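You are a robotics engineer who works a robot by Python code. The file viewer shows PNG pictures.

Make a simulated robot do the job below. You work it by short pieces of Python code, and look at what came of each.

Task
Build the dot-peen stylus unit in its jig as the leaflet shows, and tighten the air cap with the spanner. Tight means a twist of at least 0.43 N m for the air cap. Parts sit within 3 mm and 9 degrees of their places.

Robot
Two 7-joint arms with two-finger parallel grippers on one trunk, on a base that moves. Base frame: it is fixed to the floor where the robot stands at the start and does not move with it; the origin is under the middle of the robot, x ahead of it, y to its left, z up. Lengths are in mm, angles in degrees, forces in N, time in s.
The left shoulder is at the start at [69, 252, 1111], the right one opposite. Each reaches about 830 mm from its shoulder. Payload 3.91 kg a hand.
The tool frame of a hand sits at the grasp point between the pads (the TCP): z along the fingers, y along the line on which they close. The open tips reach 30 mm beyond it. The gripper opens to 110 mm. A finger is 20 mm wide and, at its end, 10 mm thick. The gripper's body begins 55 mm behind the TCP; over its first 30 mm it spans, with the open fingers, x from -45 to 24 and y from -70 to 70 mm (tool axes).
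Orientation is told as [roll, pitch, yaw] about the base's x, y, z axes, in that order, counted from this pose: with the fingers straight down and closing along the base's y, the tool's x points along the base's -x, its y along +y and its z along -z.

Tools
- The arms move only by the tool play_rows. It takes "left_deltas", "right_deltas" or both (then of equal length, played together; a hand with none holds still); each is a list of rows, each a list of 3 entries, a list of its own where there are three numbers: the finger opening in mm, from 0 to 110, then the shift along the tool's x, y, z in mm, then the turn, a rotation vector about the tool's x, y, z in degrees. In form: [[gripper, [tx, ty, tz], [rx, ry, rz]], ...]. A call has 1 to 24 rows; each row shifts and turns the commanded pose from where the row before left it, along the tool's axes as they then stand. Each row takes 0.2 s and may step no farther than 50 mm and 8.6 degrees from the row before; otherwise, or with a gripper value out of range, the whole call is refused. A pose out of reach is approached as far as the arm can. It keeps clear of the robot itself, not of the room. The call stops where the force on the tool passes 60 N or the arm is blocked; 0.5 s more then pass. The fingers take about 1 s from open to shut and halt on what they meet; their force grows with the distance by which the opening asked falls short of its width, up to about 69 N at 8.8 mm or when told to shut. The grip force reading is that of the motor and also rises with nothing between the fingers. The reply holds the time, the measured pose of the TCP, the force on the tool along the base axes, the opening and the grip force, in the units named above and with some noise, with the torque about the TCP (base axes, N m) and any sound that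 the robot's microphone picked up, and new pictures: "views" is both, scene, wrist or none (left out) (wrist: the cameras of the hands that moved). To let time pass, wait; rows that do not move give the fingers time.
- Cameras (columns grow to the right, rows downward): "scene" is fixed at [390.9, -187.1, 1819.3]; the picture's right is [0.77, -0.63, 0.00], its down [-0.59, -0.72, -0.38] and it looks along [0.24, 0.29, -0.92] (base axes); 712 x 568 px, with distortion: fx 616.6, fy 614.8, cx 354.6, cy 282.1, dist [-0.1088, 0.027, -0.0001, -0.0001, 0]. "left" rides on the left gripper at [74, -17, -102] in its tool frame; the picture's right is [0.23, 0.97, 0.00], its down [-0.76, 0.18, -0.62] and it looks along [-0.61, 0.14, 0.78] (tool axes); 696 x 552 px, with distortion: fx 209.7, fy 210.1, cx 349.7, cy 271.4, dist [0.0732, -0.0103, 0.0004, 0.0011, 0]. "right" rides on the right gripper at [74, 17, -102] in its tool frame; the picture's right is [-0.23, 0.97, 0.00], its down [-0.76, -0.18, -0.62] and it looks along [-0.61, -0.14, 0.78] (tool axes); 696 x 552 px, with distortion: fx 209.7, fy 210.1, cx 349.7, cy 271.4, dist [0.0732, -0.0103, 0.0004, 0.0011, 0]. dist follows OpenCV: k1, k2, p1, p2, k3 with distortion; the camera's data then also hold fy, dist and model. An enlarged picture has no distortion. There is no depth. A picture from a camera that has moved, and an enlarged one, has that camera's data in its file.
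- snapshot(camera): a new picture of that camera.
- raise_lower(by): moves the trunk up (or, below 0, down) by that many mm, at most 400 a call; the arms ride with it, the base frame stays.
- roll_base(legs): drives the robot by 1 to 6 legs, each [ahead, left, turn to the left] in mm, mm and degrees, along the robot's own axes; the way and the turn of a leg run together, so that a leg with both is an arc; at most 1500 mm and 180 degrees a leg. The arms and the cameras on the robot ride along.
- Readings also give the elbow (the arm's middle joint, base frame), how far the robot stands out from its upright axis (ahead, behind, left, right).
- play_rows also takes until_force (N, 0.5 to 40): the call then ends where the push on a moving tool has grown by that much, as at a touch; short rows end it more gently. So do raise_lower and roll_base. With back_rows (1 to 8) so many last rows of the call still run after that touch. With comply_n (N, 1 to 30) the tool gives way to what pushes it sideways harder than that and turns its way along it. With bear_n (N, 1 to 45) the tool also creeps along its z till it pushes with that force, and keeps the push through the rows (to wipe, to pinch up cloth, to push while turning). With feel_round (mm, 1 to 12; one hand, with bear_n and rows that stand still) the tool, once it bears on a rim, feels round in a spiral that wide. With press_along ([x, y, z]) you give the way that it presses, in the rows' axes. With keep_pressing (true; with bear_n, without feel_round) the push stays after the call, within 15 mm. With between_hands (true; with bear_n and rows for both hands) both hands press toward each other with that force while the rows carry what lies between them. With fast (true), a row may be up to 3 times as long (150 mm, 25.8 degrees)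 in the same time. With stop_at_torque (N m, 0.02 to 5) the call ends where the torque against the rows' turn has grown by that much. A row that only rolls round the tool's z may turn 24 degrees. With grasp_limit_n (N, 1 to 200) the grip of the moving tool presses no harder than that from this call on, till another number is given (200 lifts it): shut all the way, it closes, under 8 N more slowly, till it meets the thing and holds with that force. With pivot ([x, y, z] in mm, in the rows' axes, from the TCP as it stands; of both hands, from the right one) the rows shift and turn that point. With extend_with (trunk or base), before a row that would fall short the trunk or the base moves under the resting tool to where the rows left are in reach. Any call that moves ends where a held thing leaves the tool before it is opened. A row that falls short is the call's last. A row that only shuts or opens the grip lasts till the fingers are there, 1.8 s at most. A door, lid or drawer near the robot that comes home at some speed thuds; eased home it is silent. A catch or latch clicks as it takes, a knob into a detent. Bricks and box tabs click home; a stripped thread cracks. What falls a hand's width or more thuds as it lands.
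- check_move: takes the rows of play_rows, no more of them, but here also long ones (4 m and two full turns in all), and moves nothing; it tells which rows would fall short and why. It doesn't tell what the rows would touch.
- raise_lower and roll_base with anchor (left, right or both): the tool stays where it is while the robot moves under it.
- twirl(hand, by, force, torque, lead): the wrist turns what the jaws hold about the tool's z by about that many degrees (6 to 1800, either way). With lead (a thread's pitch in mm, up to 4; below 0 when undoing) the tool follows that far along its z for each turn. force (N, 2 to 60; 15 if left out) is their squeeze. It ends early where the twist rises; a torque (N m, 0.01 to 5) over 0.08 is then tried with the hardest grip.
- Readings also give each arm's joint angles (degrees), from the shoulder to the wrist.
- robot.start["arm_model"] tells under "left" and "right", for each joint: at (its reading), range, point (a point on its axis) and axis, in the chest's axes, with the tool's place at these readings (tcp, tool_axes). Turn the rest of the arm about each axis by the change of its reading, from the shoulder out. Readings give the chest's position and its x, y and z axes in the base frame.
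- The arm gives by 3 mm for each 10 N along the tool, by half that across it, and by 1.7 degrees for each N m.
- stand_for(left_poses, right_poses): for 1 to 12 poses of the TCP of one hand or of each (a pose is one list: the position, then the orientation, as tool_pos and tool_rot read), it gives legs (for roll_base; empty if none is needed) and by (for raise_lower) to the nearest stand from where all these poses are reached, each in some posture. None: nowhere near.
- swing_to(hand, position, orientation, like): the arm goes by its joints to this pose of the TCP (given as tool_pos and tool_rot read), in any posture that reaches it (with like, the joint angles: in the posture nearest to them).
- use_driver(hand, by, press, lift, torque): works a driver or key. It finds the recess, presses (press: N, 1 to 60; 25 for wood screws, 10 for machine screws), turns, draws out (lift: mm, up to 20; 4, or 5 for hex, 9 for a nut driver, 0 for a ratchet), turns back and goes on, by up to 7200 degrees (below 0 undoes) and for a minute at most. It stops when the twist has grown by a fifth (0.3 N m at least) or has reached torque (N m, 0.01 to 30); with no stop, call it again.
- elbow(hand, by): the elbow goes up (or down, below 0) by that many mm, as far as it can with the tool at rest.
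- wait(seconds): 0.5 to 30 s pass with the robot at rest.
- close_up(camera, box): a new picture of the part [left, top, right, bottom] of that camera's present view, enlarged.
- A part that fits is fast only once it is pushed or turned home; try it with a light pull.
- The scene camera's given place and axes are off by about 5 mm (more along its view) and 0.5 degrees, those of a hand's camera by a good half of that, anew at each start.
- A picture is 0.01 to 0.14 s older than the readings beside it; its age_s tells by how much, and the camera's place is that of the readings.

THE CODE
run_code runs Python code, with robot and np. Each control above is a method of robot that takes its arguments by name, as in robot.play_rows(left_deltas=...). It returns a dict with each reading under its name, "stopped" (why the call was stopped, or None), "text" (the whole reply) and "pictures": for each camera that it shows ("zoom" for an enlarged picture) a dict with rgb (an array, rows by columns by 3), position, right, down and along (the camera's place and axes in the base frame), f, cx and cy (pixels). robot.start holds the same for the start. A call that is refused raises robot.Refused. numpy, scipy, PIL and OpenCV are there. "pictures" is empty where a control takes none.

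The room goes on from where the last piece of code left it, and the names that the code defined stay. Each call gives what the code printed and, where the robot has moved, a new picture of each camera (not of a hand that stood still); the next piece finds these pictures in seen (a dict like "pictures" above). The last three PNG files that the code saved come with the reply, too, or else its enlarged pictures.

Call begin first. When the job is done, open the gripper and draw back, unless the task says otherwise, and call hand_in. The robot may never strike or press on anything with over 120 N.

Request:
begin()

```text
The code runs in /workdir/runs/start0.
clock: 0.0
left_tool_pos: [462.2, 215.9, 1204.0]
left_tool_rot: [-0.1, 0.0, 0.1]
left_wrist_force: [-0.3, 0.1, -0.1]
left_moment: [-0.01, -0.01, 0.01]
left_opening: 110.2
left_gripper_force: 0.0
left_joint angles: [148.9, 39.6, -81.3, 92.8, 116.7, -115.2, 61.2]
left_elbow: [306.7, 442.7, 1252.8]
right_tool_pos: [390.2, -186.0, 1200.3]
right_tool_rot: [0.1, -0.1, 0.0]
right_wrist_force: [-0.4, 1.0, 0.1]
right_moment: [0.02, 0.01, -0.01]
right_opening: 109.9
right_gripper_force: 0.2
right_joint angles: [146.6, 40.2, -72.7, 106.6, -56.7, 115.2, -102.6]
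right_elbow: [304.9, -447.1, 1244.7]
trunk travel left (down, up): [-375.0, 139.0]
robot x, y, heading: [0.9, 0.6, 0.1]
stands out: [511.0, 300.0, 513.0, 517.0]
chest position: [52.2, -0.2, 1120.2]
chest axes: [[0.8749, 0.0, -0.4843], [0.0, 1.0, 0.0], [0.4843, 0.0, 0.8749]]
at 0 s; pictures: scene, right, left
```

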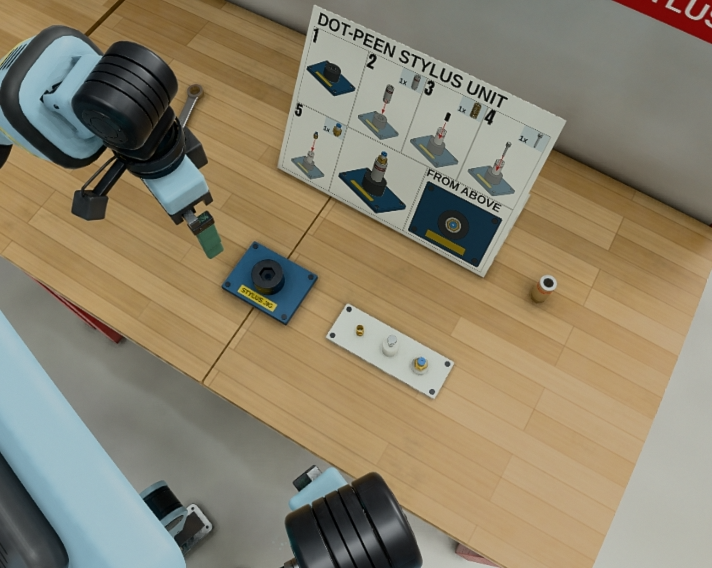

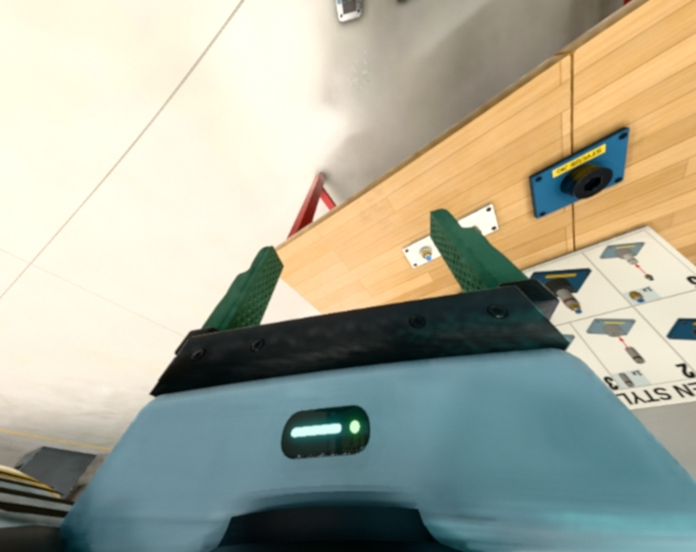

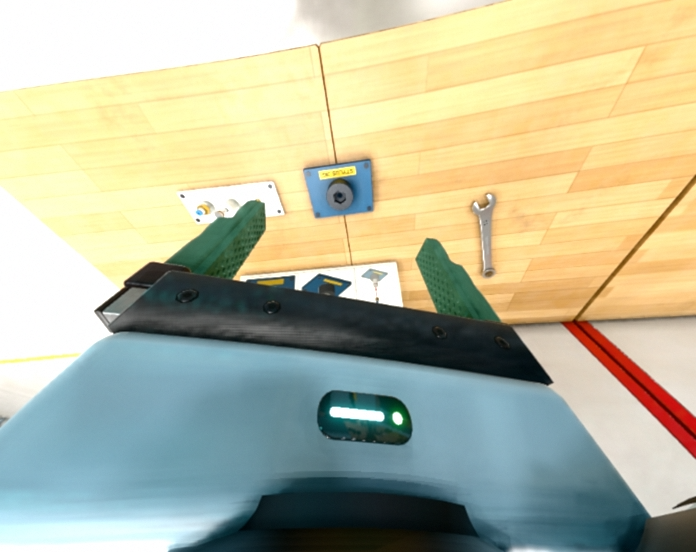

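```python
from PIL import Image
def save(p,name):
    Image.fromarray(p['rgb']).save(name)
r=robot.close_up(camera='scene',box=[270,0,580,280]); save(r['pictures']['zoom'],'a.png')
print(r['text'])
r=robot.close_up(camera='scene',box=[315,290,465,410]); save(r['pictures']['zoom'],'b.png')
r=robot.close_up(camera='scene',box=[210,230,330,330]); save(r['pictures']['zoom'],'c.png')
print(robot.start.keys())
print(robot.start['arm_model'])
for k,v in robot.start['pictures'].items():
    print(k,{a:b for a,b in v.items() if a!='rgb'})
```

```text
1.96 times; it has an f, cx and cy of its own
dict_keys(['stopped', 'text', 'clock', 'left_tool_pos', 'left_tool_rot', 'left_wrist_force', 'left_moment', 'left_opening', 'left_gripper_force', 'left_joint angles', 'left_elbow', 'right_tool_pos', 'right_tool_rot', 'right_wrist_force', 'right_moment', 'right_opening', 'right_gripper_force', 'right_joint angles', 'right_elbow', 'trunk travel left (down, up)', 'robot x, y, heading', 'stands out', 'chest position', 'chest axes', 'pictures', 'arm_model'])
{'left': {'at': [148.9, 39.59, -81.31, 92.8, 116.66, -115.17, 61.17], 'range': [[-66.0, 170.0], [-23.0, 147.0], [-147.0, 147.0], [2.0, 144.0], [-164.0, 164.0], [-115.0, 115.0], [-172.0, 172.0]], 'point': [[20.0, 182.0, 0.0], [20.0, 252.0, 0.0], [59.7, 315.6, 65.9], [158.4, 441.2, 238.1], [187.9, 381.3, 316.3], [224.7, 215.9, 438.3], [251.4, 215.9, 390.2]], 'axis': [[0.0, -1.0, 0.0], [-0.8563, 0.0, 0.5165], [-0.3981, -0.6373, -0.6599], [0.8962, -0.1164, -0.4282], [-0.1763, 0.7921, -0.5844], [-0.766, -0.4833, -0.4239], [-0.4846, 0.0006, 0.8748]], 'slides': [False, False, False, False, False, False, False], 'tcp': [316.8, 215.8, 272.1], 'tool_axes': [[-0.8748, -0.0013, -0.4845], [-0.0009, 1.0, -0.0012], [0.4846, -0.0006, -0.8748]]}, 'right':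 {'at': [146.64, 40.25, -72.72, 106.62, -56.7, 115.16, -102.64], 'range': [[-66.0, 170.0], [-23.0, 147.0], [-147.0, 147.0], [2.0, 144.0], [-164.0, 164.0], [-115.0, 115.0], [-172.0, 172.0]], 'point': [[20.0, -182.0, 0.0], [20.0, -252.0, 0.0], [61.9, -316.5, 63.6], [162.4, -445.1, 232.5], [172.1, -370.7, 302.7], [165.2, -186.2, 400.4], [191.9, -186.2, 352.3]], 'axis': [[0.0, -1.0, 0.0], [0.8352, 0.0, -0.5499], [0.4198, -0.6461, 0.6375], [-0.903, -0.2267, 0.3648], [-0.0327, 0.8832, 0.4679], [-0.8538, 0.2187, -0.4725], [0.4842, 0.0001, -0.8749]], 'slides': [False, False, False, False, False, False, False], 'tcp': [257.2, -186.1, 234.2], 'tool_axes': [[-0.8749, -0.0001, -0.4842], [-0.0001, 1.0, 0.0], [0.4842, 0.0001, -0.8749]]}}
scene {'position': array([ 390.9, -187.1, 1819.3]), 'right': array([ 0.7738, -0.6334,  0.    ]), 'down': array([-0.5858, -0.7156, -0.3805]), 'along': array([ 0.241 ,  0.2944, -0.9248]), 'f': 616.6, 'cx': 354.6, 'cy': 282.1, 'fy': 614.8, 'dist': array([-1.088e-01,  2.700e-02, -1.000e-04, -1.000e-04,  0.000e+00]), 'model': 'radial', 'age_s': 0.049}
right {'position': array([ 316.3, -168.9, 1302.9]), 'right': array([0.2272, 0.9739, 0.001 ]), 'down': array([ 0.7612, -0.1782,  0.6235]), 'along': array([ 0.6075, -0.141 , -0.7817]), 'f': 209.7, 'cx': 349.7, 'cy': 271.4, 'fy': 210.1, 'dist': array([ 0.0732, -0.0103,  0.0004,  0.0011,  0.    ]), 'model': 'radial', 'age_s': 0.033}
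left {'position': array([ 387.2,  199.6, 1307.8]), 'right': array([-0.229 ,  0.9734, -0.0013]), 'down': array([0.7612, 0.1799, 0.623 ]), 'along': array([ 0.6067,  0.1417, -0.7822]), 'f': 209.7, 'cx': 349.7, 'cy': 271.4, 'fy': 210.1, 'dist': array([ 0.0732, -0.0103,  0.0004,  0.0011,  0.    ]), 'model': 'radial', 'age_s': 0.03}
at 0 s; pictures: a.png, b.png, c.png
```

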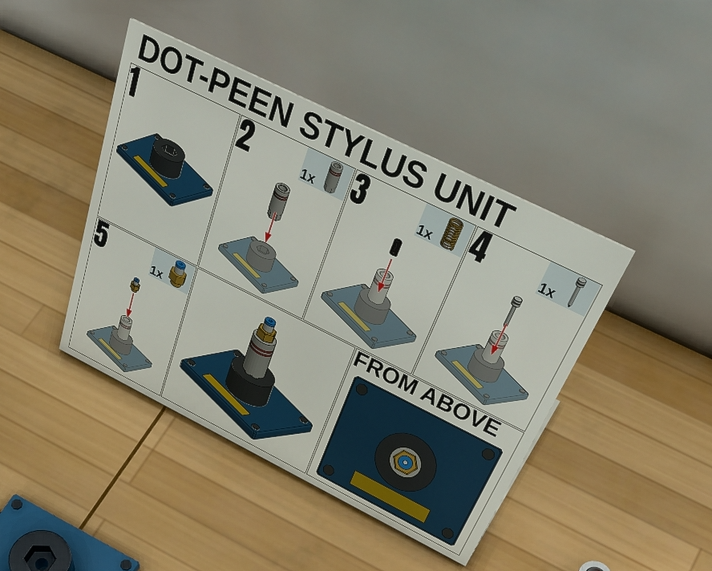

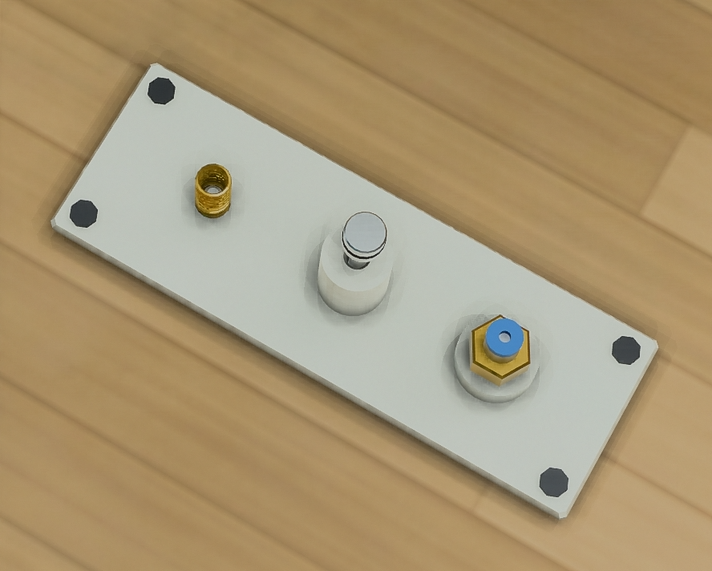

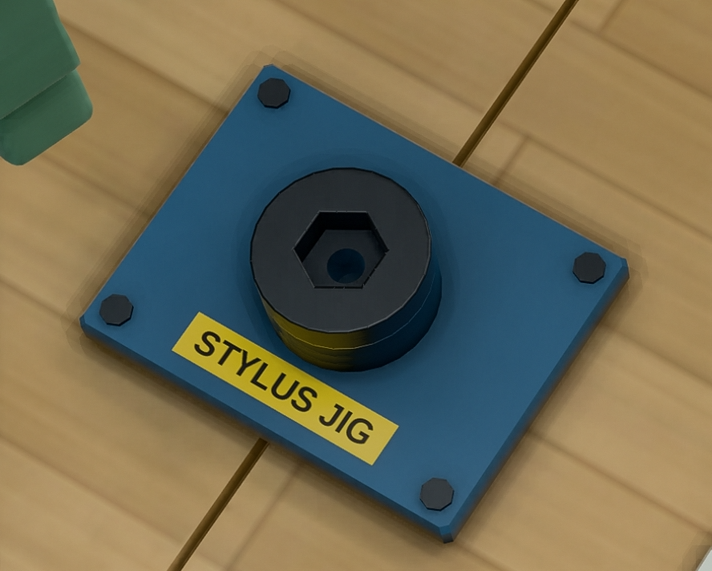

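```python
r=robot.close_up(camera='scene',box=[345,50,445,150]); save(r['pictures']['zoom'],'a.png')
r=robot.close_up(camera='scene',box=[405,75,560,205]); save(r['pictures']['zoom'],'b.png')
r=robot.close_up(camera='scene',box=[280,100,420,220]); save(r['pictures']['zoom'],'c.png')
```

```text
at 0 s; pictures: a.png, b.png, c.png
```

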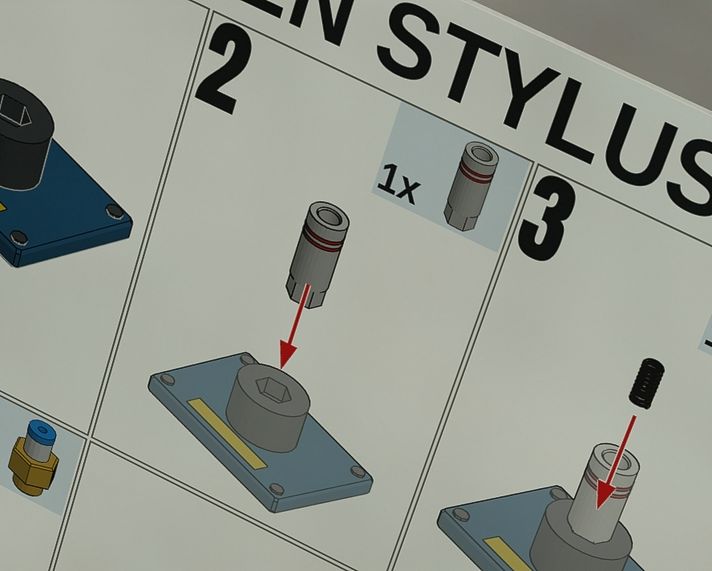

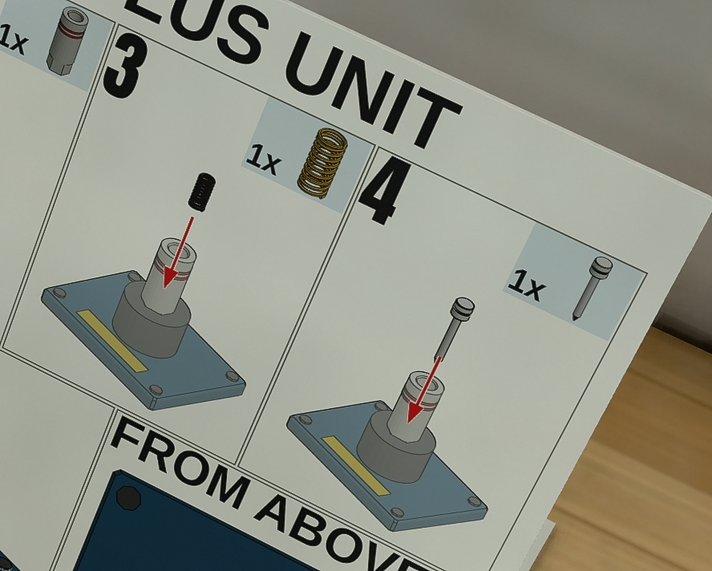

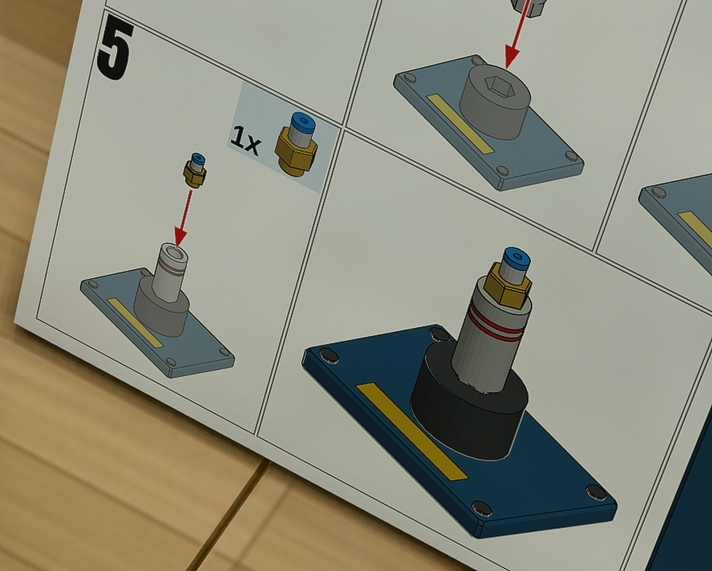

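```python
r=robot.close_up(camera='scene',box=[510,260,580,316]); save(r['pictures']['zoom'],'a.png')
r=robot.close_up(camera='left',box=[420,175,560,285]); save(r['pictures']['zoom'],'b.png')
r=robot.close_up(camera='scene',box=[400,165,520,275]); save(r['pictures']['zoom'],'c.png')
```

```text
at 0 s; pictures: a.png, b.png, c.png
```

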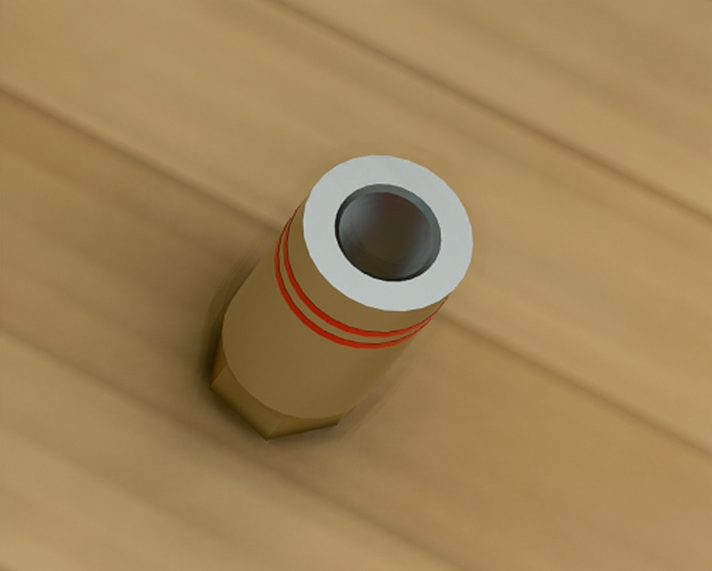

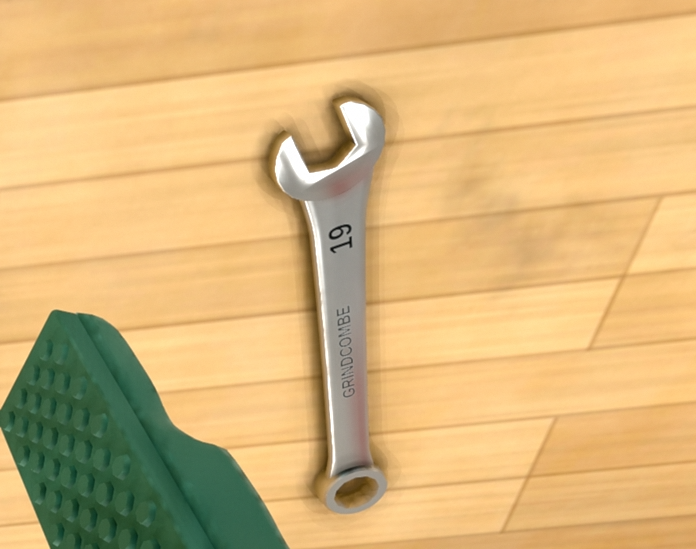

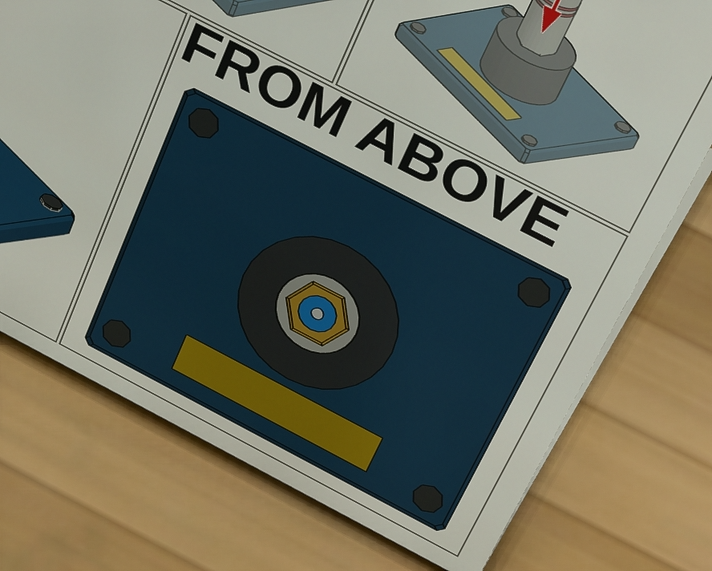

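```python
import cv2
from scipy.spatial.transform import Rotation as Rot
np.set_printoptions(precision=2,suppress=True,linewidth=150)
def ray(p,u,v):
    fy=p.get('fy',p['f'])
    if p.get('dist') is not None and np.any(p.get('dist')):
        K=np.array([[p['f'],0,p['cx']],[0,fy,p['cy']],[0,0,1]])
        x,y=cv2.undistortPointsIter(np.array([[[u,v]]],float),K,np.array(p['dist'],float),None,None,(3,100,1e-9))[0,0]
    else:
        x=(u-p['cx'])/p['f']; y=(v-p['cy'])/fy
    d=np.array(p['along'])+x*np.array(p['right'])+y*np.array(p['down'])
    return np.array(p['position'],float),d/np.linalg.norm(d)
def proj(p,X):
    X=np.atleast_2d(np.array(X,float))-np.array(p['position'])
    c=np.stack([X@np.array(p['right']),X@np.array(p['down']),X@np.array(p['along'])],1)
    fy=p.get('fy',p['f'])
    K=np.array([[p['f'],0,p['cx']],[0,fy,p['cy']],[0,0,1]])
    d=np.array(p['dist'],float) if p.get('dist') is not None else np.zeros(5)
    return cv2.projectPoints(c,np.zeros(3),np.zeros(3),K,d)[0][:,0]
def onz(p,u,v,z):
    o,d=ray(p,u,v); return o+d*(z-o[2])/d[2]
def tri(obs):
    A=np.zeros((3,3));b=np.zeros(3);rs=[ray(*o) for o in obs]
    for o,d in rs:
        M=np.eye(3)-np.outer(d,d);A+=M;b+=M@o
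    X=np.linalg.solve(A,b)
    return X,np.array([np.linalg.norm(np.cross(X-o,d)) for o,d in rs])
S=robot.start['pictures']
print('jig top',tri([(S['scene'],267,272),(S['left'],340,196),(S['right'],593,181)]))
print('jig c1',tri([(S['scene'],256,245.5),(S['left'],370,208)]))
print('jig c2',tri([(S['scene'],229,287),(S['left'],366,163),(S['right'],624,133)]))
print('jig c3',tri([(S['scene'],286,318),(S['left'],308,173),(S['right'],535,180)]))
print('jig c4',tri([(S['scene'],313,277),(S['left'],318,214),(S['right'],540,213)]))
print('cap',tri([(S['scene'],422,361),(S['left'],201,211),(S['right'],427,257)]))
z=r['pictures']['zoom']; print({a:b for a,b in z.items() if a!='rgb'})
```

```text
jig top (array([530.51, 212.27, 898.31]), array([2.23, 2.04, 1.53]))
jig c1 (array([554.68, 284.62, 850.62]), array([0.85, 0.85]))
jig c2 (array([470.23, 245.54, 872.86]), array([5.48, 4.17, 3.42]))
jig c3 (array([514.2 , 142.13, 866.48]), array([4.35, 3.98, 5.1 ]))
jig c4 (array([591.82, 172.41, 864.79]), array([3.92, 3.05, 3.35]))
cap (array([632.66, -56.84, 887.77]), array([3.77, 3.07, 4.53]))
{'position': array([ 390.9, -187.1, 1819.3]), 'right': array([ 0.77, -0.63,  0.  ]), 'down': array([-0.59, -0.72, -0.38]), 'along': array([ 0.24,  0.29, -0.92]), 'f': 3152.4, 'cx': -188.1, 'cy': 607.3, 'age_s': 0.049}
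at 0 s; pictures: none, as the robot has not moved
```

```python
sc=S['scene']
for name,uv in dict(edge1=(40,282),edge2=(203,383),edge3=(460,540),leafL=(278,167),leafR=(484,277),bodyfoot=(539,296),spring=(360,333),sty=(389,350),cap=(420,366),ring=(195,91),jig=(270,283)).items():
    print(name,onz(sc,*uv,858))
for name,uv in dict(open=(484,203),ring=(488,273),edge=(318,45)).items():
    print(name,onz(S['left'],*uv,858))
print('ring',tri([(sc,195,91),(S['left'],488.5,272.5)]))
print('leaf corner',tri([(sc,278,167),(S['left'],397,262),(S['right'],649,226)]))
print('seam',tri([(sc,203,383),(S['left'],318,45),(S['right'],570,53)]))
for zz in (1000,1050,1100,1150): print(zz,onz(sc,314,6,zz),onz(sc,565,121,zz))
```

```text
edge1 [219.38 464.58 858.  ]
edge2 [344.07 136.99 858.  ]
edge3 [ 501.3 -296.1  858. ]
leafL [677.78 385.51 858.  ]
leafR [817.57 -13.13 858.  ]
bodyfoot [865.98 -97.77 858.  ]
spring [591.18  43.65 858.  ]
sty [609.07  -8.31 858.  ]
cap [630.16 -60.15 858.  ]
ring [656.76 634.67 858.  ]
jig [529.85 208.1  858.  ]
open [490.63 515.35 858.  ]
ring [656.22 642.19 858.  ]
edge [345.31 142.35 858.  ]
ring (array([657.92, 643.93, 851.97]), array([3.3, 3.3]))
leaf corner (array([675.77, 387.99, 864.91]), array([5.72, 5.48, 4.07]))
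seam (array([346.44, 140.38, 857.2 ]), array([3.84, 2.22, 3.91]))
1000 [ 891.08  539.98 1000.  ] [1054.9    76.86 1000.  ]
1050 [ 860.56  495.6  1050.  ] [1014.38   60.75 1050.  ]
1100 [ 830.03  451.23 1100.  ] [ 973.86   44.64 1100.  ]
1150 [ 799.51  406.86 1150.  ] [ 933.34   28.53 1150.  ]
at 0 s; pictures: none, as the robot has not moved
```

```python
Y=20.3
P=lambda x,y,z,yaw=Y:[x,y,z,0,0,yaw]
for nm,kw in dict(
  right_all=dict(right_poses=[P(866,-98,920),P(866,-98,1020),P(530,210,940),P(530,210,1050),P(591,44,900),P(630,-60,900)]),
  right_body=dict(right_poses=[P(866,-98,920),P(866,-98,1020)]),
  left_body=dict(left_poses=[P(866,-98,920),P(866,-98,1020),P(530,210,940),P(530,210,1050)]),
  left_small=dict(left_poses=[P(530,210,940),P(530,210,1050),P(591,44,900),P(630,-60,900)]),
  left_span=dict(left_poses=[P(530,210,940),P(590,590,885,37),P(590,590,1000,37)]),
  ).items():
    try:
        r=robot.stand_for(**kw); print(nm,r['text'])
    except robot.Refused as e: print(nm,'refused',e)
```

```text
right_all legs: [[225.0, 75.0, 0.0], [0.0, 0.0, 15.0]]
by: 0.0
right_body legs: [[225.0, 75.0, 0.0], [0.0, 0.0, 15.0]]
by: 0.0
left_body legs: [[225.0, -300.0, 0.0], [0.0, 0.0, -15.0]]
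by: 0.0
left_small legs: [[150.0, 0.0, 0.0]]
by: 0.0
left_span legs: [[150.0, 0.0, 0.0]]
by: 0.0
at 0 s; pictures: scene
```

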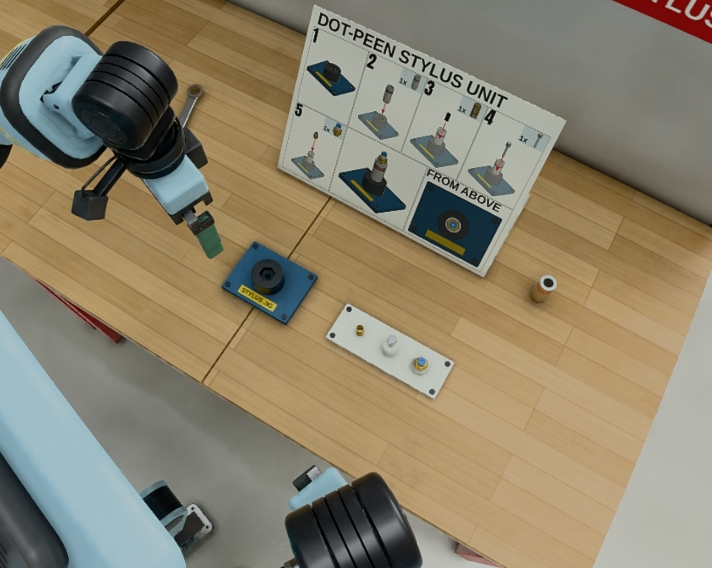

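```python
r=robot.roll_base(legs=[[0,0,20.3],[0,-140,0],[115,0,0]])
print(r['text'])
```

```text
clock: 4.4
left_tool_pos: [509.1, 275.9, 1204.9]
left_tool_rot: [0.0, 0.0, 21.0]
left_wrist_force: [-1.1, -0.2, 0.1]
left_moment: [0.01, -0.01, -0.01]
left_opening: 110.2
left_gripper_force: 0.1
left_joint angles: [148.9, 39.6, -81.3, 92.8, 116.7, -115.2, 61.2]
left_elbow: [286.2, 432.2, 1251.7]
right_tool_pos: [587.7, -124.4, 1200.7]
right_tool_rot: [0.0, 0.0, 20.8]
right_wrist_force: [0.3, -0.1, -0.1]
right_moment: [-0.02, -0.03, 0.0]
right_opening: 109.9
right_gripper_force: 0.0
right_joint angles: [146.6, 40.2, -72.7, 106.6, -56.7, 115.2, -102.6]
right_elbow: [603.3, -395.2, 1242.6]
trunk travel left (down, up): [-375.0, 139.0]
robot x, y, heading: [156.7, -89.2, 20.5]
stands out: [510.0, 300.0, 513.0, 518.0]
chest position: [203.9, -71.4, 1121.1]
chest axes: [[0.8181, 0.3109, -0.4838], [-0.3552, 0.9348, 0.0001], [0.4523, 0.1718, 0.8752]]
at 4 s; pictures: scene, right, left
```

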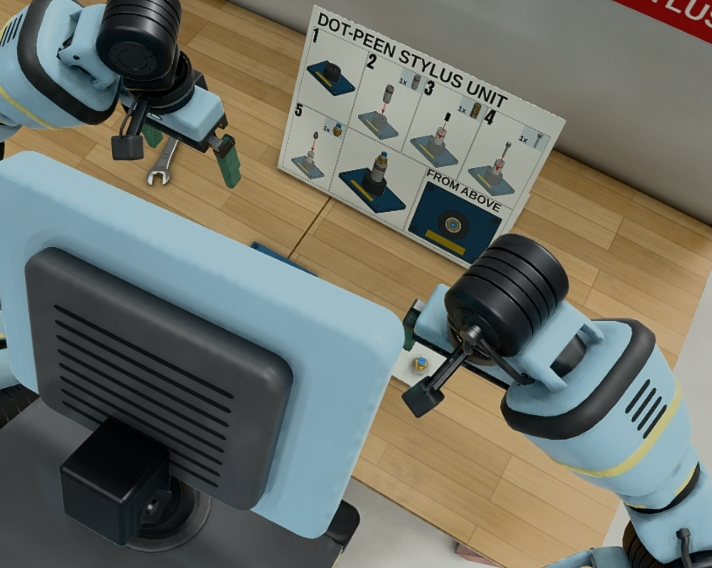

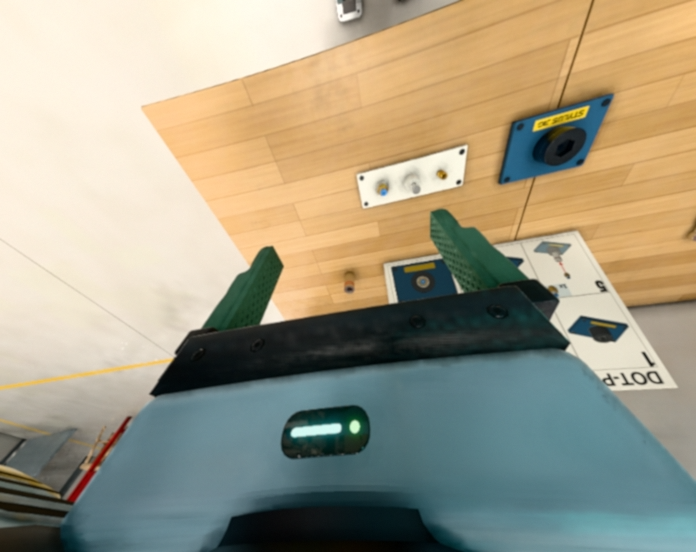

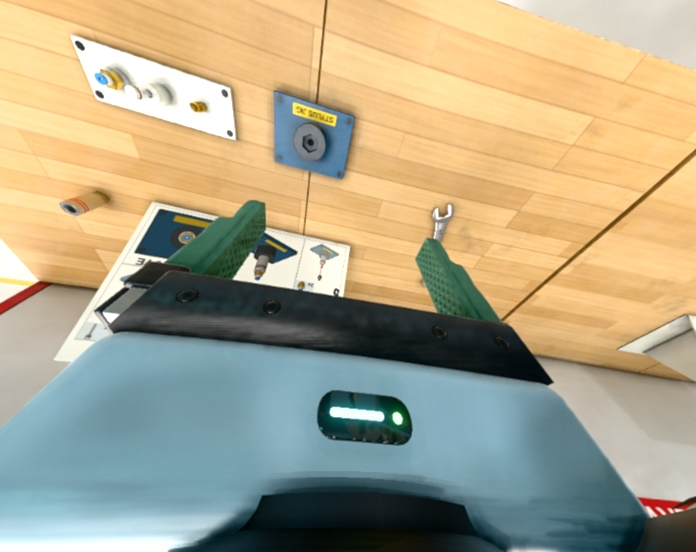

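```python
import time
R0=np.diag([-1.,1,-1])
def RM(rpy): return Rot.from_euler('xyz',rpy,degrees=True).as_matrix()@R0
def RPY(R): return Rot.from_matrix(R@R0.T).as_euler('xyz',degrees=True)
nv=np.array([np.cos(np.radians(Y)),np.sin(np.radians(Y)),0]); tv=np.array([-nv[1],nv[0],0]); zv=np.array([0,0,1.])
def W(n,t,z): return n*nv+t*tv+z*zv
def NT(p): return np.array([np.dot(p,nv),np.dot(p,tv),p[2]])
ST={'last':r}
GR={'left':110,'right':110}
def upd(r):
    ST['last']=r; return r
def pose(h,r=None):
    r=r or ST['last']; return np.array(r[h+'_tool_pos'],float),RM(r[h+'_tool_rot'])
def brief(r,h):
    print(h,'t',r['clock'],'pos',r[h+'_tool_pos'],'rot',r[h+'_tool_rot'],'F',r[h+'_wrist_force'],'M',r[h+'_moment'],'open',r[h+'_opening'],'gf',r[h+'_gripper_force'],'stop',r['stopped'])
def mkrows(p0,Ra,p1,Rb,g,step=40,astep=7):
    rv=Rot.from_matrix(Ra.T@Rb).as_rotvec(degrees=True)
    n=int(max(1,np.ceil(np.linalg.norm(p1-p0)/step),np.ceil(np.linalg.norm(rv)/astep)))
    rows=[];R=Ra.copy();dR=Rot.from_rotvec(rv/n,degrees=True).as_matrix()
    for i in range(n):
        rows.append([float(g),(R.T@(p1-p0)/n).tolist(),(rv/n).tolist()]);R=R@dR
    return rows
def play(h,rows,**kw):
    r=None
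    for i in range(0,len(rows),24):
        r=upd(robot.play_rows(**{h+'_deltas':rows[i:i+24]},**kw))
        if r['stopped']: print('STOPPED',r['stopped']);break
    return r
def goto(h,p,R=None,g=None,step=40,astep=7,check=False,quiet=False,**kw):
    p0,Ra=pose(h)
    if R is None: R=Ra
    elif np.ndim(R)==1: R=RM(R)
    if g is not None: GR[h]=g
    rows=mkrows(p0,Ra,np.array(p,float),R,GR[h],step,astep)
    if check:
        print(robot.check_move(**{h+'_deltas':rows[:24]})['text']); return
    r=play(h,rows,**kw)
    if not quiet: brief(r,h)
    return r
print({a:b for a,b in seen['right'].items() if a!='rgb'})
goto('right',W(540,-220,1020),[0,0,Y],check=True)
r=goto('right',W(540,-220,1020),[0,0,Y])
print(r['text'])
```

```text
{'position': array([ 513.3, -134.3, 1303.8]), 'right': array([-0.13,  0.99, -0.  ]), 'down': array([0.78, 0.1 , 0.62]), 'along': array([ 0.62,  0.08, -0.78]), 'f': 209.7, 'cx': 349.7, 'cy': 271.4, 'fy': 210.1, 'dist': array([ 0.07, -0.01,  0.  ,  0.  ,  0.  ]), 'model': 'radial', 'age_s': 0.036}
every row is in reach
right t 6.0 pos [583.4, -18.7, 1020.2] rot [-0.2, 0.2, 20.3] F [-0.6, -0.4, -0.7] M [0.01, -0.01, 0.0] open 109.9 gf 0.0 stop None
clock: 6.0
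left_tool_pos: [511.4, 276.6, 1204.7]
left_tool_rot: [0.0, 0.0, 21.0]
left_wrist_force: [-0.4, -0.8, -0.2]
left_moment: [0.06, 0.02, -0.01]
left_opening: 110.2
left_gripper_force: 0.1
left_joint angles: [148.7, 39.7, -81.4, 93.0, 116.6, -115.0, 61.2]
left_elbow: [286.5, 435.7, 1255.4]
right_tool_pos: [583.4, -18.7, 1020.2]
right_tool_rot: [-0.2, 0.2, 20.3]
right_wrist_force: [-0.6, -0.4, -0.7]
right_moment: [0.01, -0.01, 0.0]
right_opening: 109.9
right_gripper_force: 0.0
right_joint angles: [132.8, 29.2, -88.4, 113.1, -75.4, 93.1, -95.1]
right_elbow: [637.8, -324.5, 1186.9]
right joints allow a turn about the tool's z of: [280.0, -80.0]
trunk travel left (down, up): [-375.0, 139.0]
robot x, y, heading: [156.9, -89.1, 20.5]
stands out: [511.0, 299.0, 514.0, 448.0]
chest position: [204.6, -70.9, 1122.5]
chest axes: [[0.8189, 0.3111, -0.4823], [-0.3552, 0.9348, -0.0001], [0.4508, 0.1713, 0.876]]
at 6 s; pictures: scene, right
```

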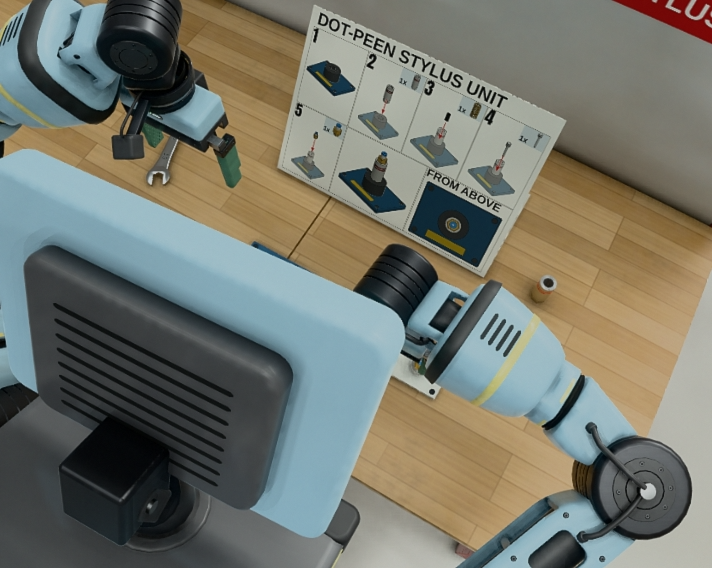

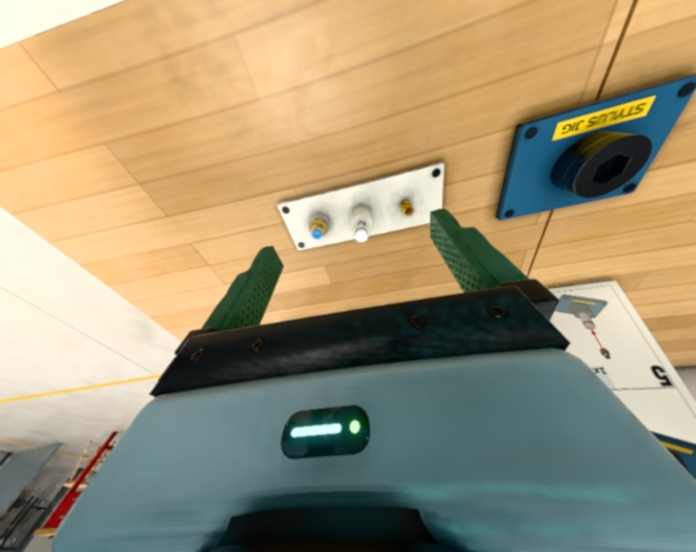

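```python
np.set_printoptions(precision=4,suppress=True,linewidth=150)
for i in range(3):
    q=robot.snapshot(camera='right'); p=q['pictures']['right']; print(list(q.keys()),p['position'],p['along'],p['right'],p['dist'])
for i in range(3):
    q=robot.wait(seconds=0.5); print(q['right_tool_pos'],q['right_tool_rot'],q['right_wrist_force'],q['right_moment'])
q=robot.close_up(camera='right',box=[270,130,460,270]); z=q['pictures']['zoom']; print(q['text'],{a:b for a,b in z.items() if a!='rgb'})
def saver(p,name): Image.fromarray(p['rgb'][::-1,::-1]).save(name)
save(z,'a.png')
q=robot.close_up(camera='right',box=[490,60,696,230]); z=q['pictures']['zoom']; print(q['text'],{a:b for a,b in z.items() if a!='rgb'})
save(z,'b.png')
```

```text
['stopped', 'text', 'taken', 'pictures'] [ 508.5  -27.6 1123.1] [ 0.6188  0.0728 -0.7821] [-0.1223  0.9925 -0.0045] [ 0.0732 -0.0103  0.0004  0.0011  0.    ]
['stopped', 'text', 'taken', 'pictures'] [ 508.5  -27.6 1123.1] [ 0.6188  0.0728 -0.7821] [-0.1223  0.9925 -0.0045] [ 0.0732 -0.0103  0.0004  0.0011  0.    ]
['stopped', 'text', 'taken', 'pictures'] [ 508.5  -27.6 1123.1] [ 0.6188  0.0728 -0.7821] [-0.1223  0.9925 -0.0045] [ 0.0732 -0.0103  0.0004  0.0011  0.    ]
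[583.6, -19.5, 1018.5] [-0.2, 0.2, 20.3] [0.1, -0.3, -0.2] [0.02, 0.02, -0.03]
[583.6, -19.5, 1018.6] [-0.2, 0.2, 20.3] [0.8, -0.2, -0.2] [-0.01, -0.01, 0.02]
[583.6, -19.5, 1018.6] [-0.2, 0.2, 20.3] [-0.9, -0.2, -0.4] [0.03, 0.02, 0.01]
3.72 times; it has an f, cx and cy of its own {'position': array([ 510.4,  -30.1, 1120.9]), 'right': array([-0.1234,  0.9923, -0.0042]), 'down': array([0.7759, 0.0991, 0.623 ]), 'along': array([ 0.6188,  0.0736, -0.7821]), 'f': 780.1, 'cx': 293.7, 'cy': 532.0, 'age_s': 0.046}
3.46 times; it has an f, cx and cy of its own {'position': array([ 510.4,  -30.1, 1120.9]), 'right': array([-0.1234,  0.9923, -0.0042]), 'down': array([0.7759, 0.0991, 0.623 ]), 'along': array([ 0.6188,  0.0736, -0.7821]), 'f': 724.9, 'cx': -412.8, 'cy': 677.6, 'age_s': 0.046}
at 7 s; pictures: scene, a.png, b.png
```

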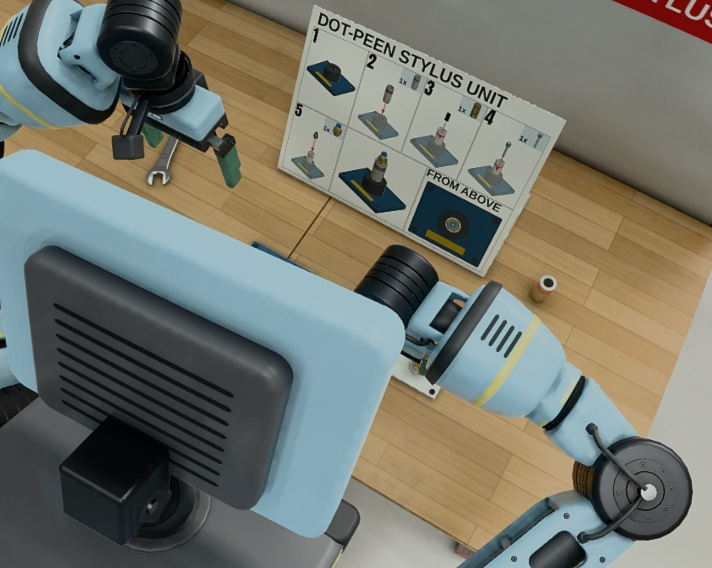

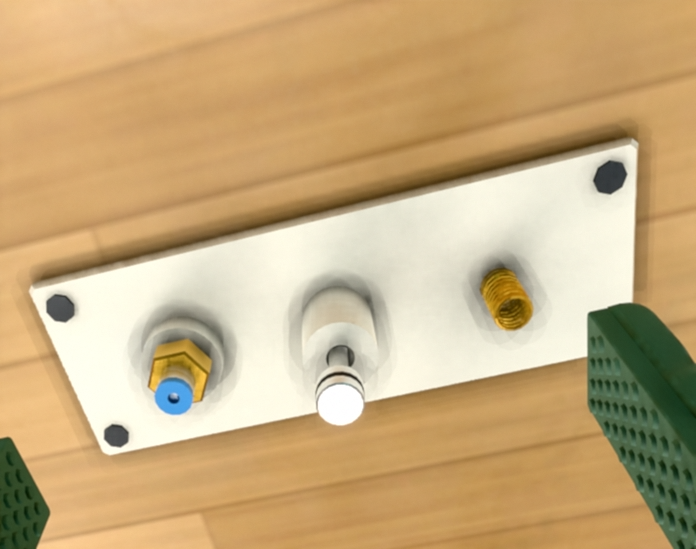

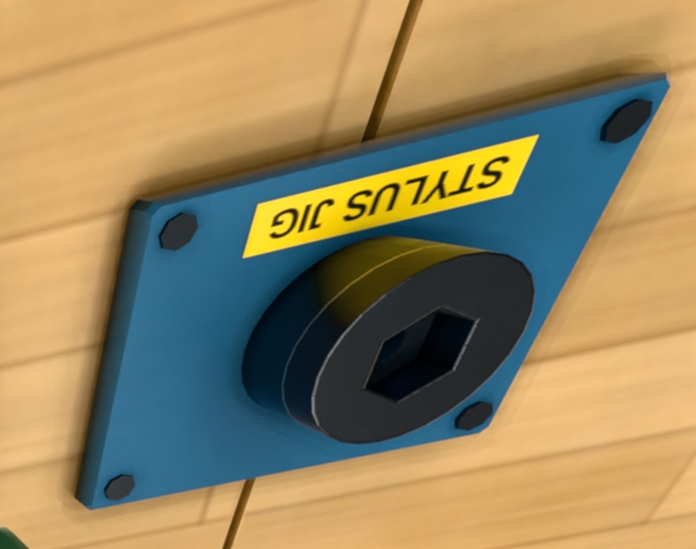

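```python
def settle(h,t=0.5):
    return upd(robot.wait(seconds=t))
def camtool(h,p,r=None):
    P_,R=pose(h,r); return R.T@(p['position']-P_),R.T@np.stack([p['right'],p['down'],p['along']],1)
print(camtool('right',S['right'],robot.start)); print(camtool('left',S['left'],robot.start))
r=settle('right'); p=robot.snapshot(camera='right')['pictures']['right']; print(camtool('right',p))
MT={}
for h in ('left','right'):
    t,Rm=camtool(h,S[h],robot.start); u,_,vt=np.linalg.svd(Rm); MT[h]=(np.array([74,-17 if h=='left' else 17,-102.]),u@vt)
def campose(h,P_,R,M=None):
    t,Rm=(M or MT[h]); A=R@Rm
    return dict(position=P_+R@t,right=A[:,0],down=A[:,1],along=A[:,2])
def full(h):
    d=dict(f=209.7,fy=210.1,cx=349.7,cy=271.4,dist=np.array([0.0732,-0.0103,0.0004,0.0011,0])); d.update(campose(h,*pose(h))); return d
def zoom_at(h,X,half=58):
    u,v=proj(full(h),X)[0]; hw=half; hh=half*552/696
    u=np.clip(u,hw,696-hw); v=np.clip(v,hh,552-hh)
    z=robot.close_up(camera=h,box=[int(u-hw),int(v-hh),int(u+hw),int(v+hh)])['pictures']['zoom']
    z=dict(z); z['h']=h; z['tp'],z['tR']=pose(h); z['given']={k:z[k] for k in('position','right','down','along')}
    z.update(campose(h,z['tp'],z['tR'])); return z
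def sheet(zs,name,cols=3,sc=0.5,flip=False):
    ims=[cv2.resize(z['rgb'] if isinstance(z,dict) else z,None,fx=sc,fy=sc,interpolation=cv2.INTER_AREA) for z in zs]
    hh=max(i.shape[0] for i in ims); ww=max(i.shape[1] for i in ims)
    rows=(len(ims)+cols-1)//cols; out=np.zeros((rows*hh,cols*ww,3),np.uint8)
    for k,i in enumerate(ims):
        if flip: i=i[::-1,::-1]
        out[k//cols*hh:k//cols*hh+i.shape[0],k%cols*ww:k%cols*ww+i.shape[1]]=i
    Image.fromarray(out).save(name)
TRAY=np.array([609,-8,870.]); JIG=np.array([530,210,880.])
VIEWS=[]
def view(h,p,rpy,targets):
    goto(h,p,rpy,quiet=True); r=settle(h,1.0); brief(r,h)
    d={k:zoom_at(h,X,half) for k,(X,half) in targets.items()}; VIEWS.append(d)
    print('   ',camtool(h,list(d.values())[0]['given'])[0]); return d
tg=dict(tray=(TRAY,120),jig=(JIG,110))
view('right',W(580,-200,1000),[0,0,Y],tg)
view('right',W(600,-120,1020),[0,0,Y+35],tg)
view('right',W(600,-140,1020),[0,0,Y-25],tg)
sheet([v[k] for k in ('tray','jig') for v in VIEWS],'a.png')
```

```text
(array([  73.7208,   17.2793, -102.6988]), array([[-0.2272, -0.7623, -0.6061],
       [ 0.9739, -0.1771, -0.1424],
       [ 0.0011, -0.6225,  0.7825]]))
(array([  75.0283,  -16.3502, -103.7716]), array([[ 0.2273, -0.7615, -0.6069],
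       [ 0.9738,  0.1775,  0.142 ],
       [-0.0004, -0.6233,  0.782 ]]))
(array([  72.6876,   15.0978, -102.1002]), array([[-0.2285, -0.7599, -0.6085],
       [ 0.9735, -0.1784, -0.143 ],
       [ 0.    , -0.625 ,  0.7806]]))
right t 9.9 pos [613.8, 13.5, 1000.2] rot [0.1, -0.3, 20.3] F [0.4, -0.6, -0.2] M [0.03, -0.03, 0.02] open 109.9 gf 0.0 stop None
    [  73.0223   17.7927 -102.4528]
right t 12.5 pos [603.7, 96.8, 1019.7] rot [0.1, 0.1, 55.2] F [-0.6, 0.2, -0.2] M [0.01, 0.01, 0.01] open 109.9 gf 0.1 stop None
    [  74.6011   17.0195 -103.4404]
right t 15.7 pos [609.4, 75.8, 1022.6] rot [0.3, 0.0, -4.6] F [0.4, 0.3, 0.6] M [0.01, 0.02, -0.03] open 109.9 gf 0.1 stop None
    [  72.9149   17.741  -101.8085]
at 16 s; pictures: scene, right, a.png
```

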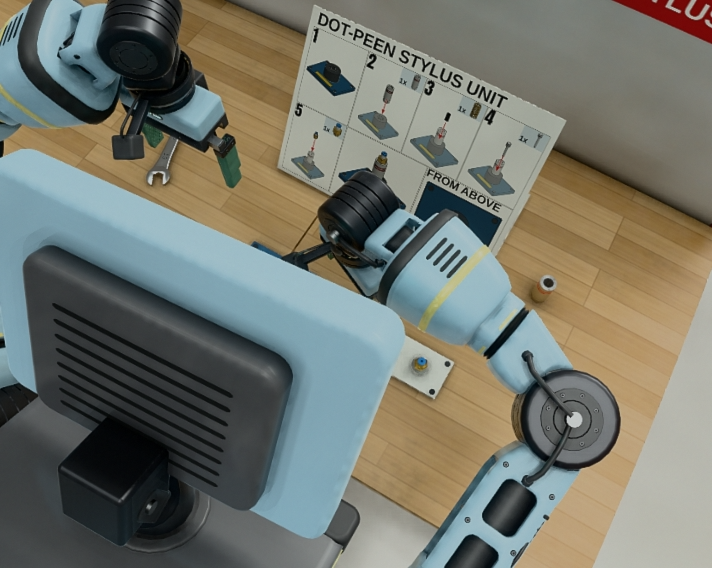

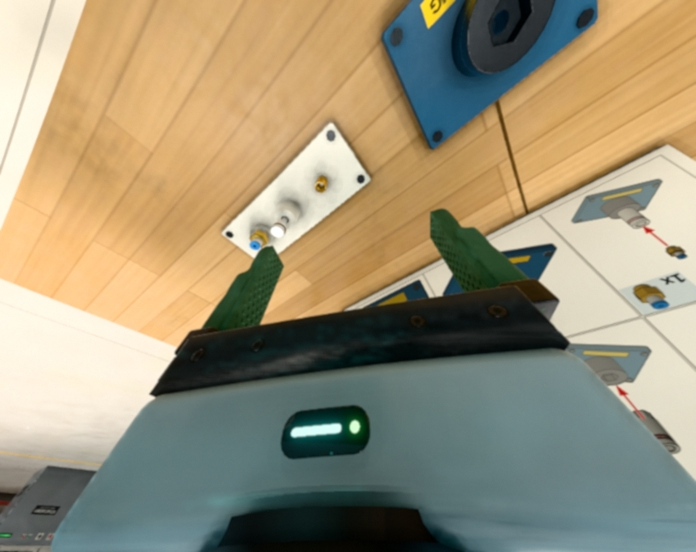

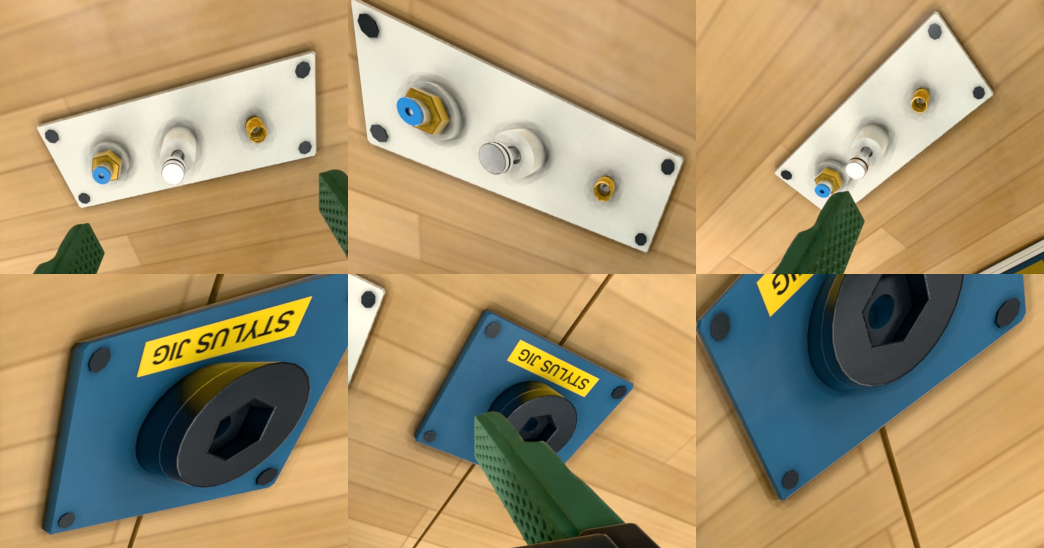

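```python
view('right',W(590,-20,1000),[0,0,Y+10],tg)
view('right',W(600,-40,1020),[0,0,Y+70],tg)
view('right',W(570,-100,1040),[0,15,Y+20],tg)
view('right',W(560,-140,1020),[15,-15,Y+20],tg)
view('right',W(600,-230,1010),[0,0,Y+60],tg)
view('right',W(570,-220,980),[0,0,Y],tg)
sheet([v['tray'] for v in VIEWS[3:]],'a.png');sheet([v['jig'] for v in VIEWS[3:]],'b.png')
```

```text
right t 18.1 pos [563.6, 179.5, 999.6] rot [-0.1, 0.1, 28.4] F [0.5, -0.3, 1.0] M [-0.01, 0.01, -0.03] open 109.9 gf 0.2 stop None
    [  72.3406   16.8993 -102.1035]
right t 21.2 pos [576.6, 172.8, 1022.2] rot [0.1, -0.2, 90.2] F [0.3, 0.7, 0.9] M [0.02, -0.01, 0.0] open 109.9 gf 0.1 stop None
    [  72.7862   16.8337 -102.1255]
right t 24.2 pos [569.6, 102.2, 1037.4] rot [-0.2, 14.7, 40.5] F [-0.1, 0.0, -0.4] M [-0.01, 0.01, 0.01] open 109.9 gf 0.0 stop None
    [  72.3236   16.2094 -104.007 ]
right t 26.9 pos [575.8, 65.2, 1021.4] rot [14.9, -14.6, 40.6] F [-0.5, 0.1, 0.2] M [0.02, 0.01, -0.01] open 109.9 gf 0.0 stop None
    [  73.6644   17.0504 -102.8966]
right t 29.7 pos [641.7, -8.2, 1011.0] rot [0.0, -0.2, 79.9] F [-0.1, -0.2, 0.3] M [0.05, 0.03, 0.04] open 109.9 gf 0.1 stop None
    [  73.9744   16.4192 -102.3588]
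right t 32.9 pos [609.4, -9.9, 978.7] rot [-0.2, -0.3, 20.7] F [0.4, -0.3, -0.7] M [-0.01, 0.02, 0.0] open 109.9 gf 0.1 stop None
    [  73.6069   17.2872 -103.6478]
at 33 s; pictures: scene, right, a.png, b.png
```

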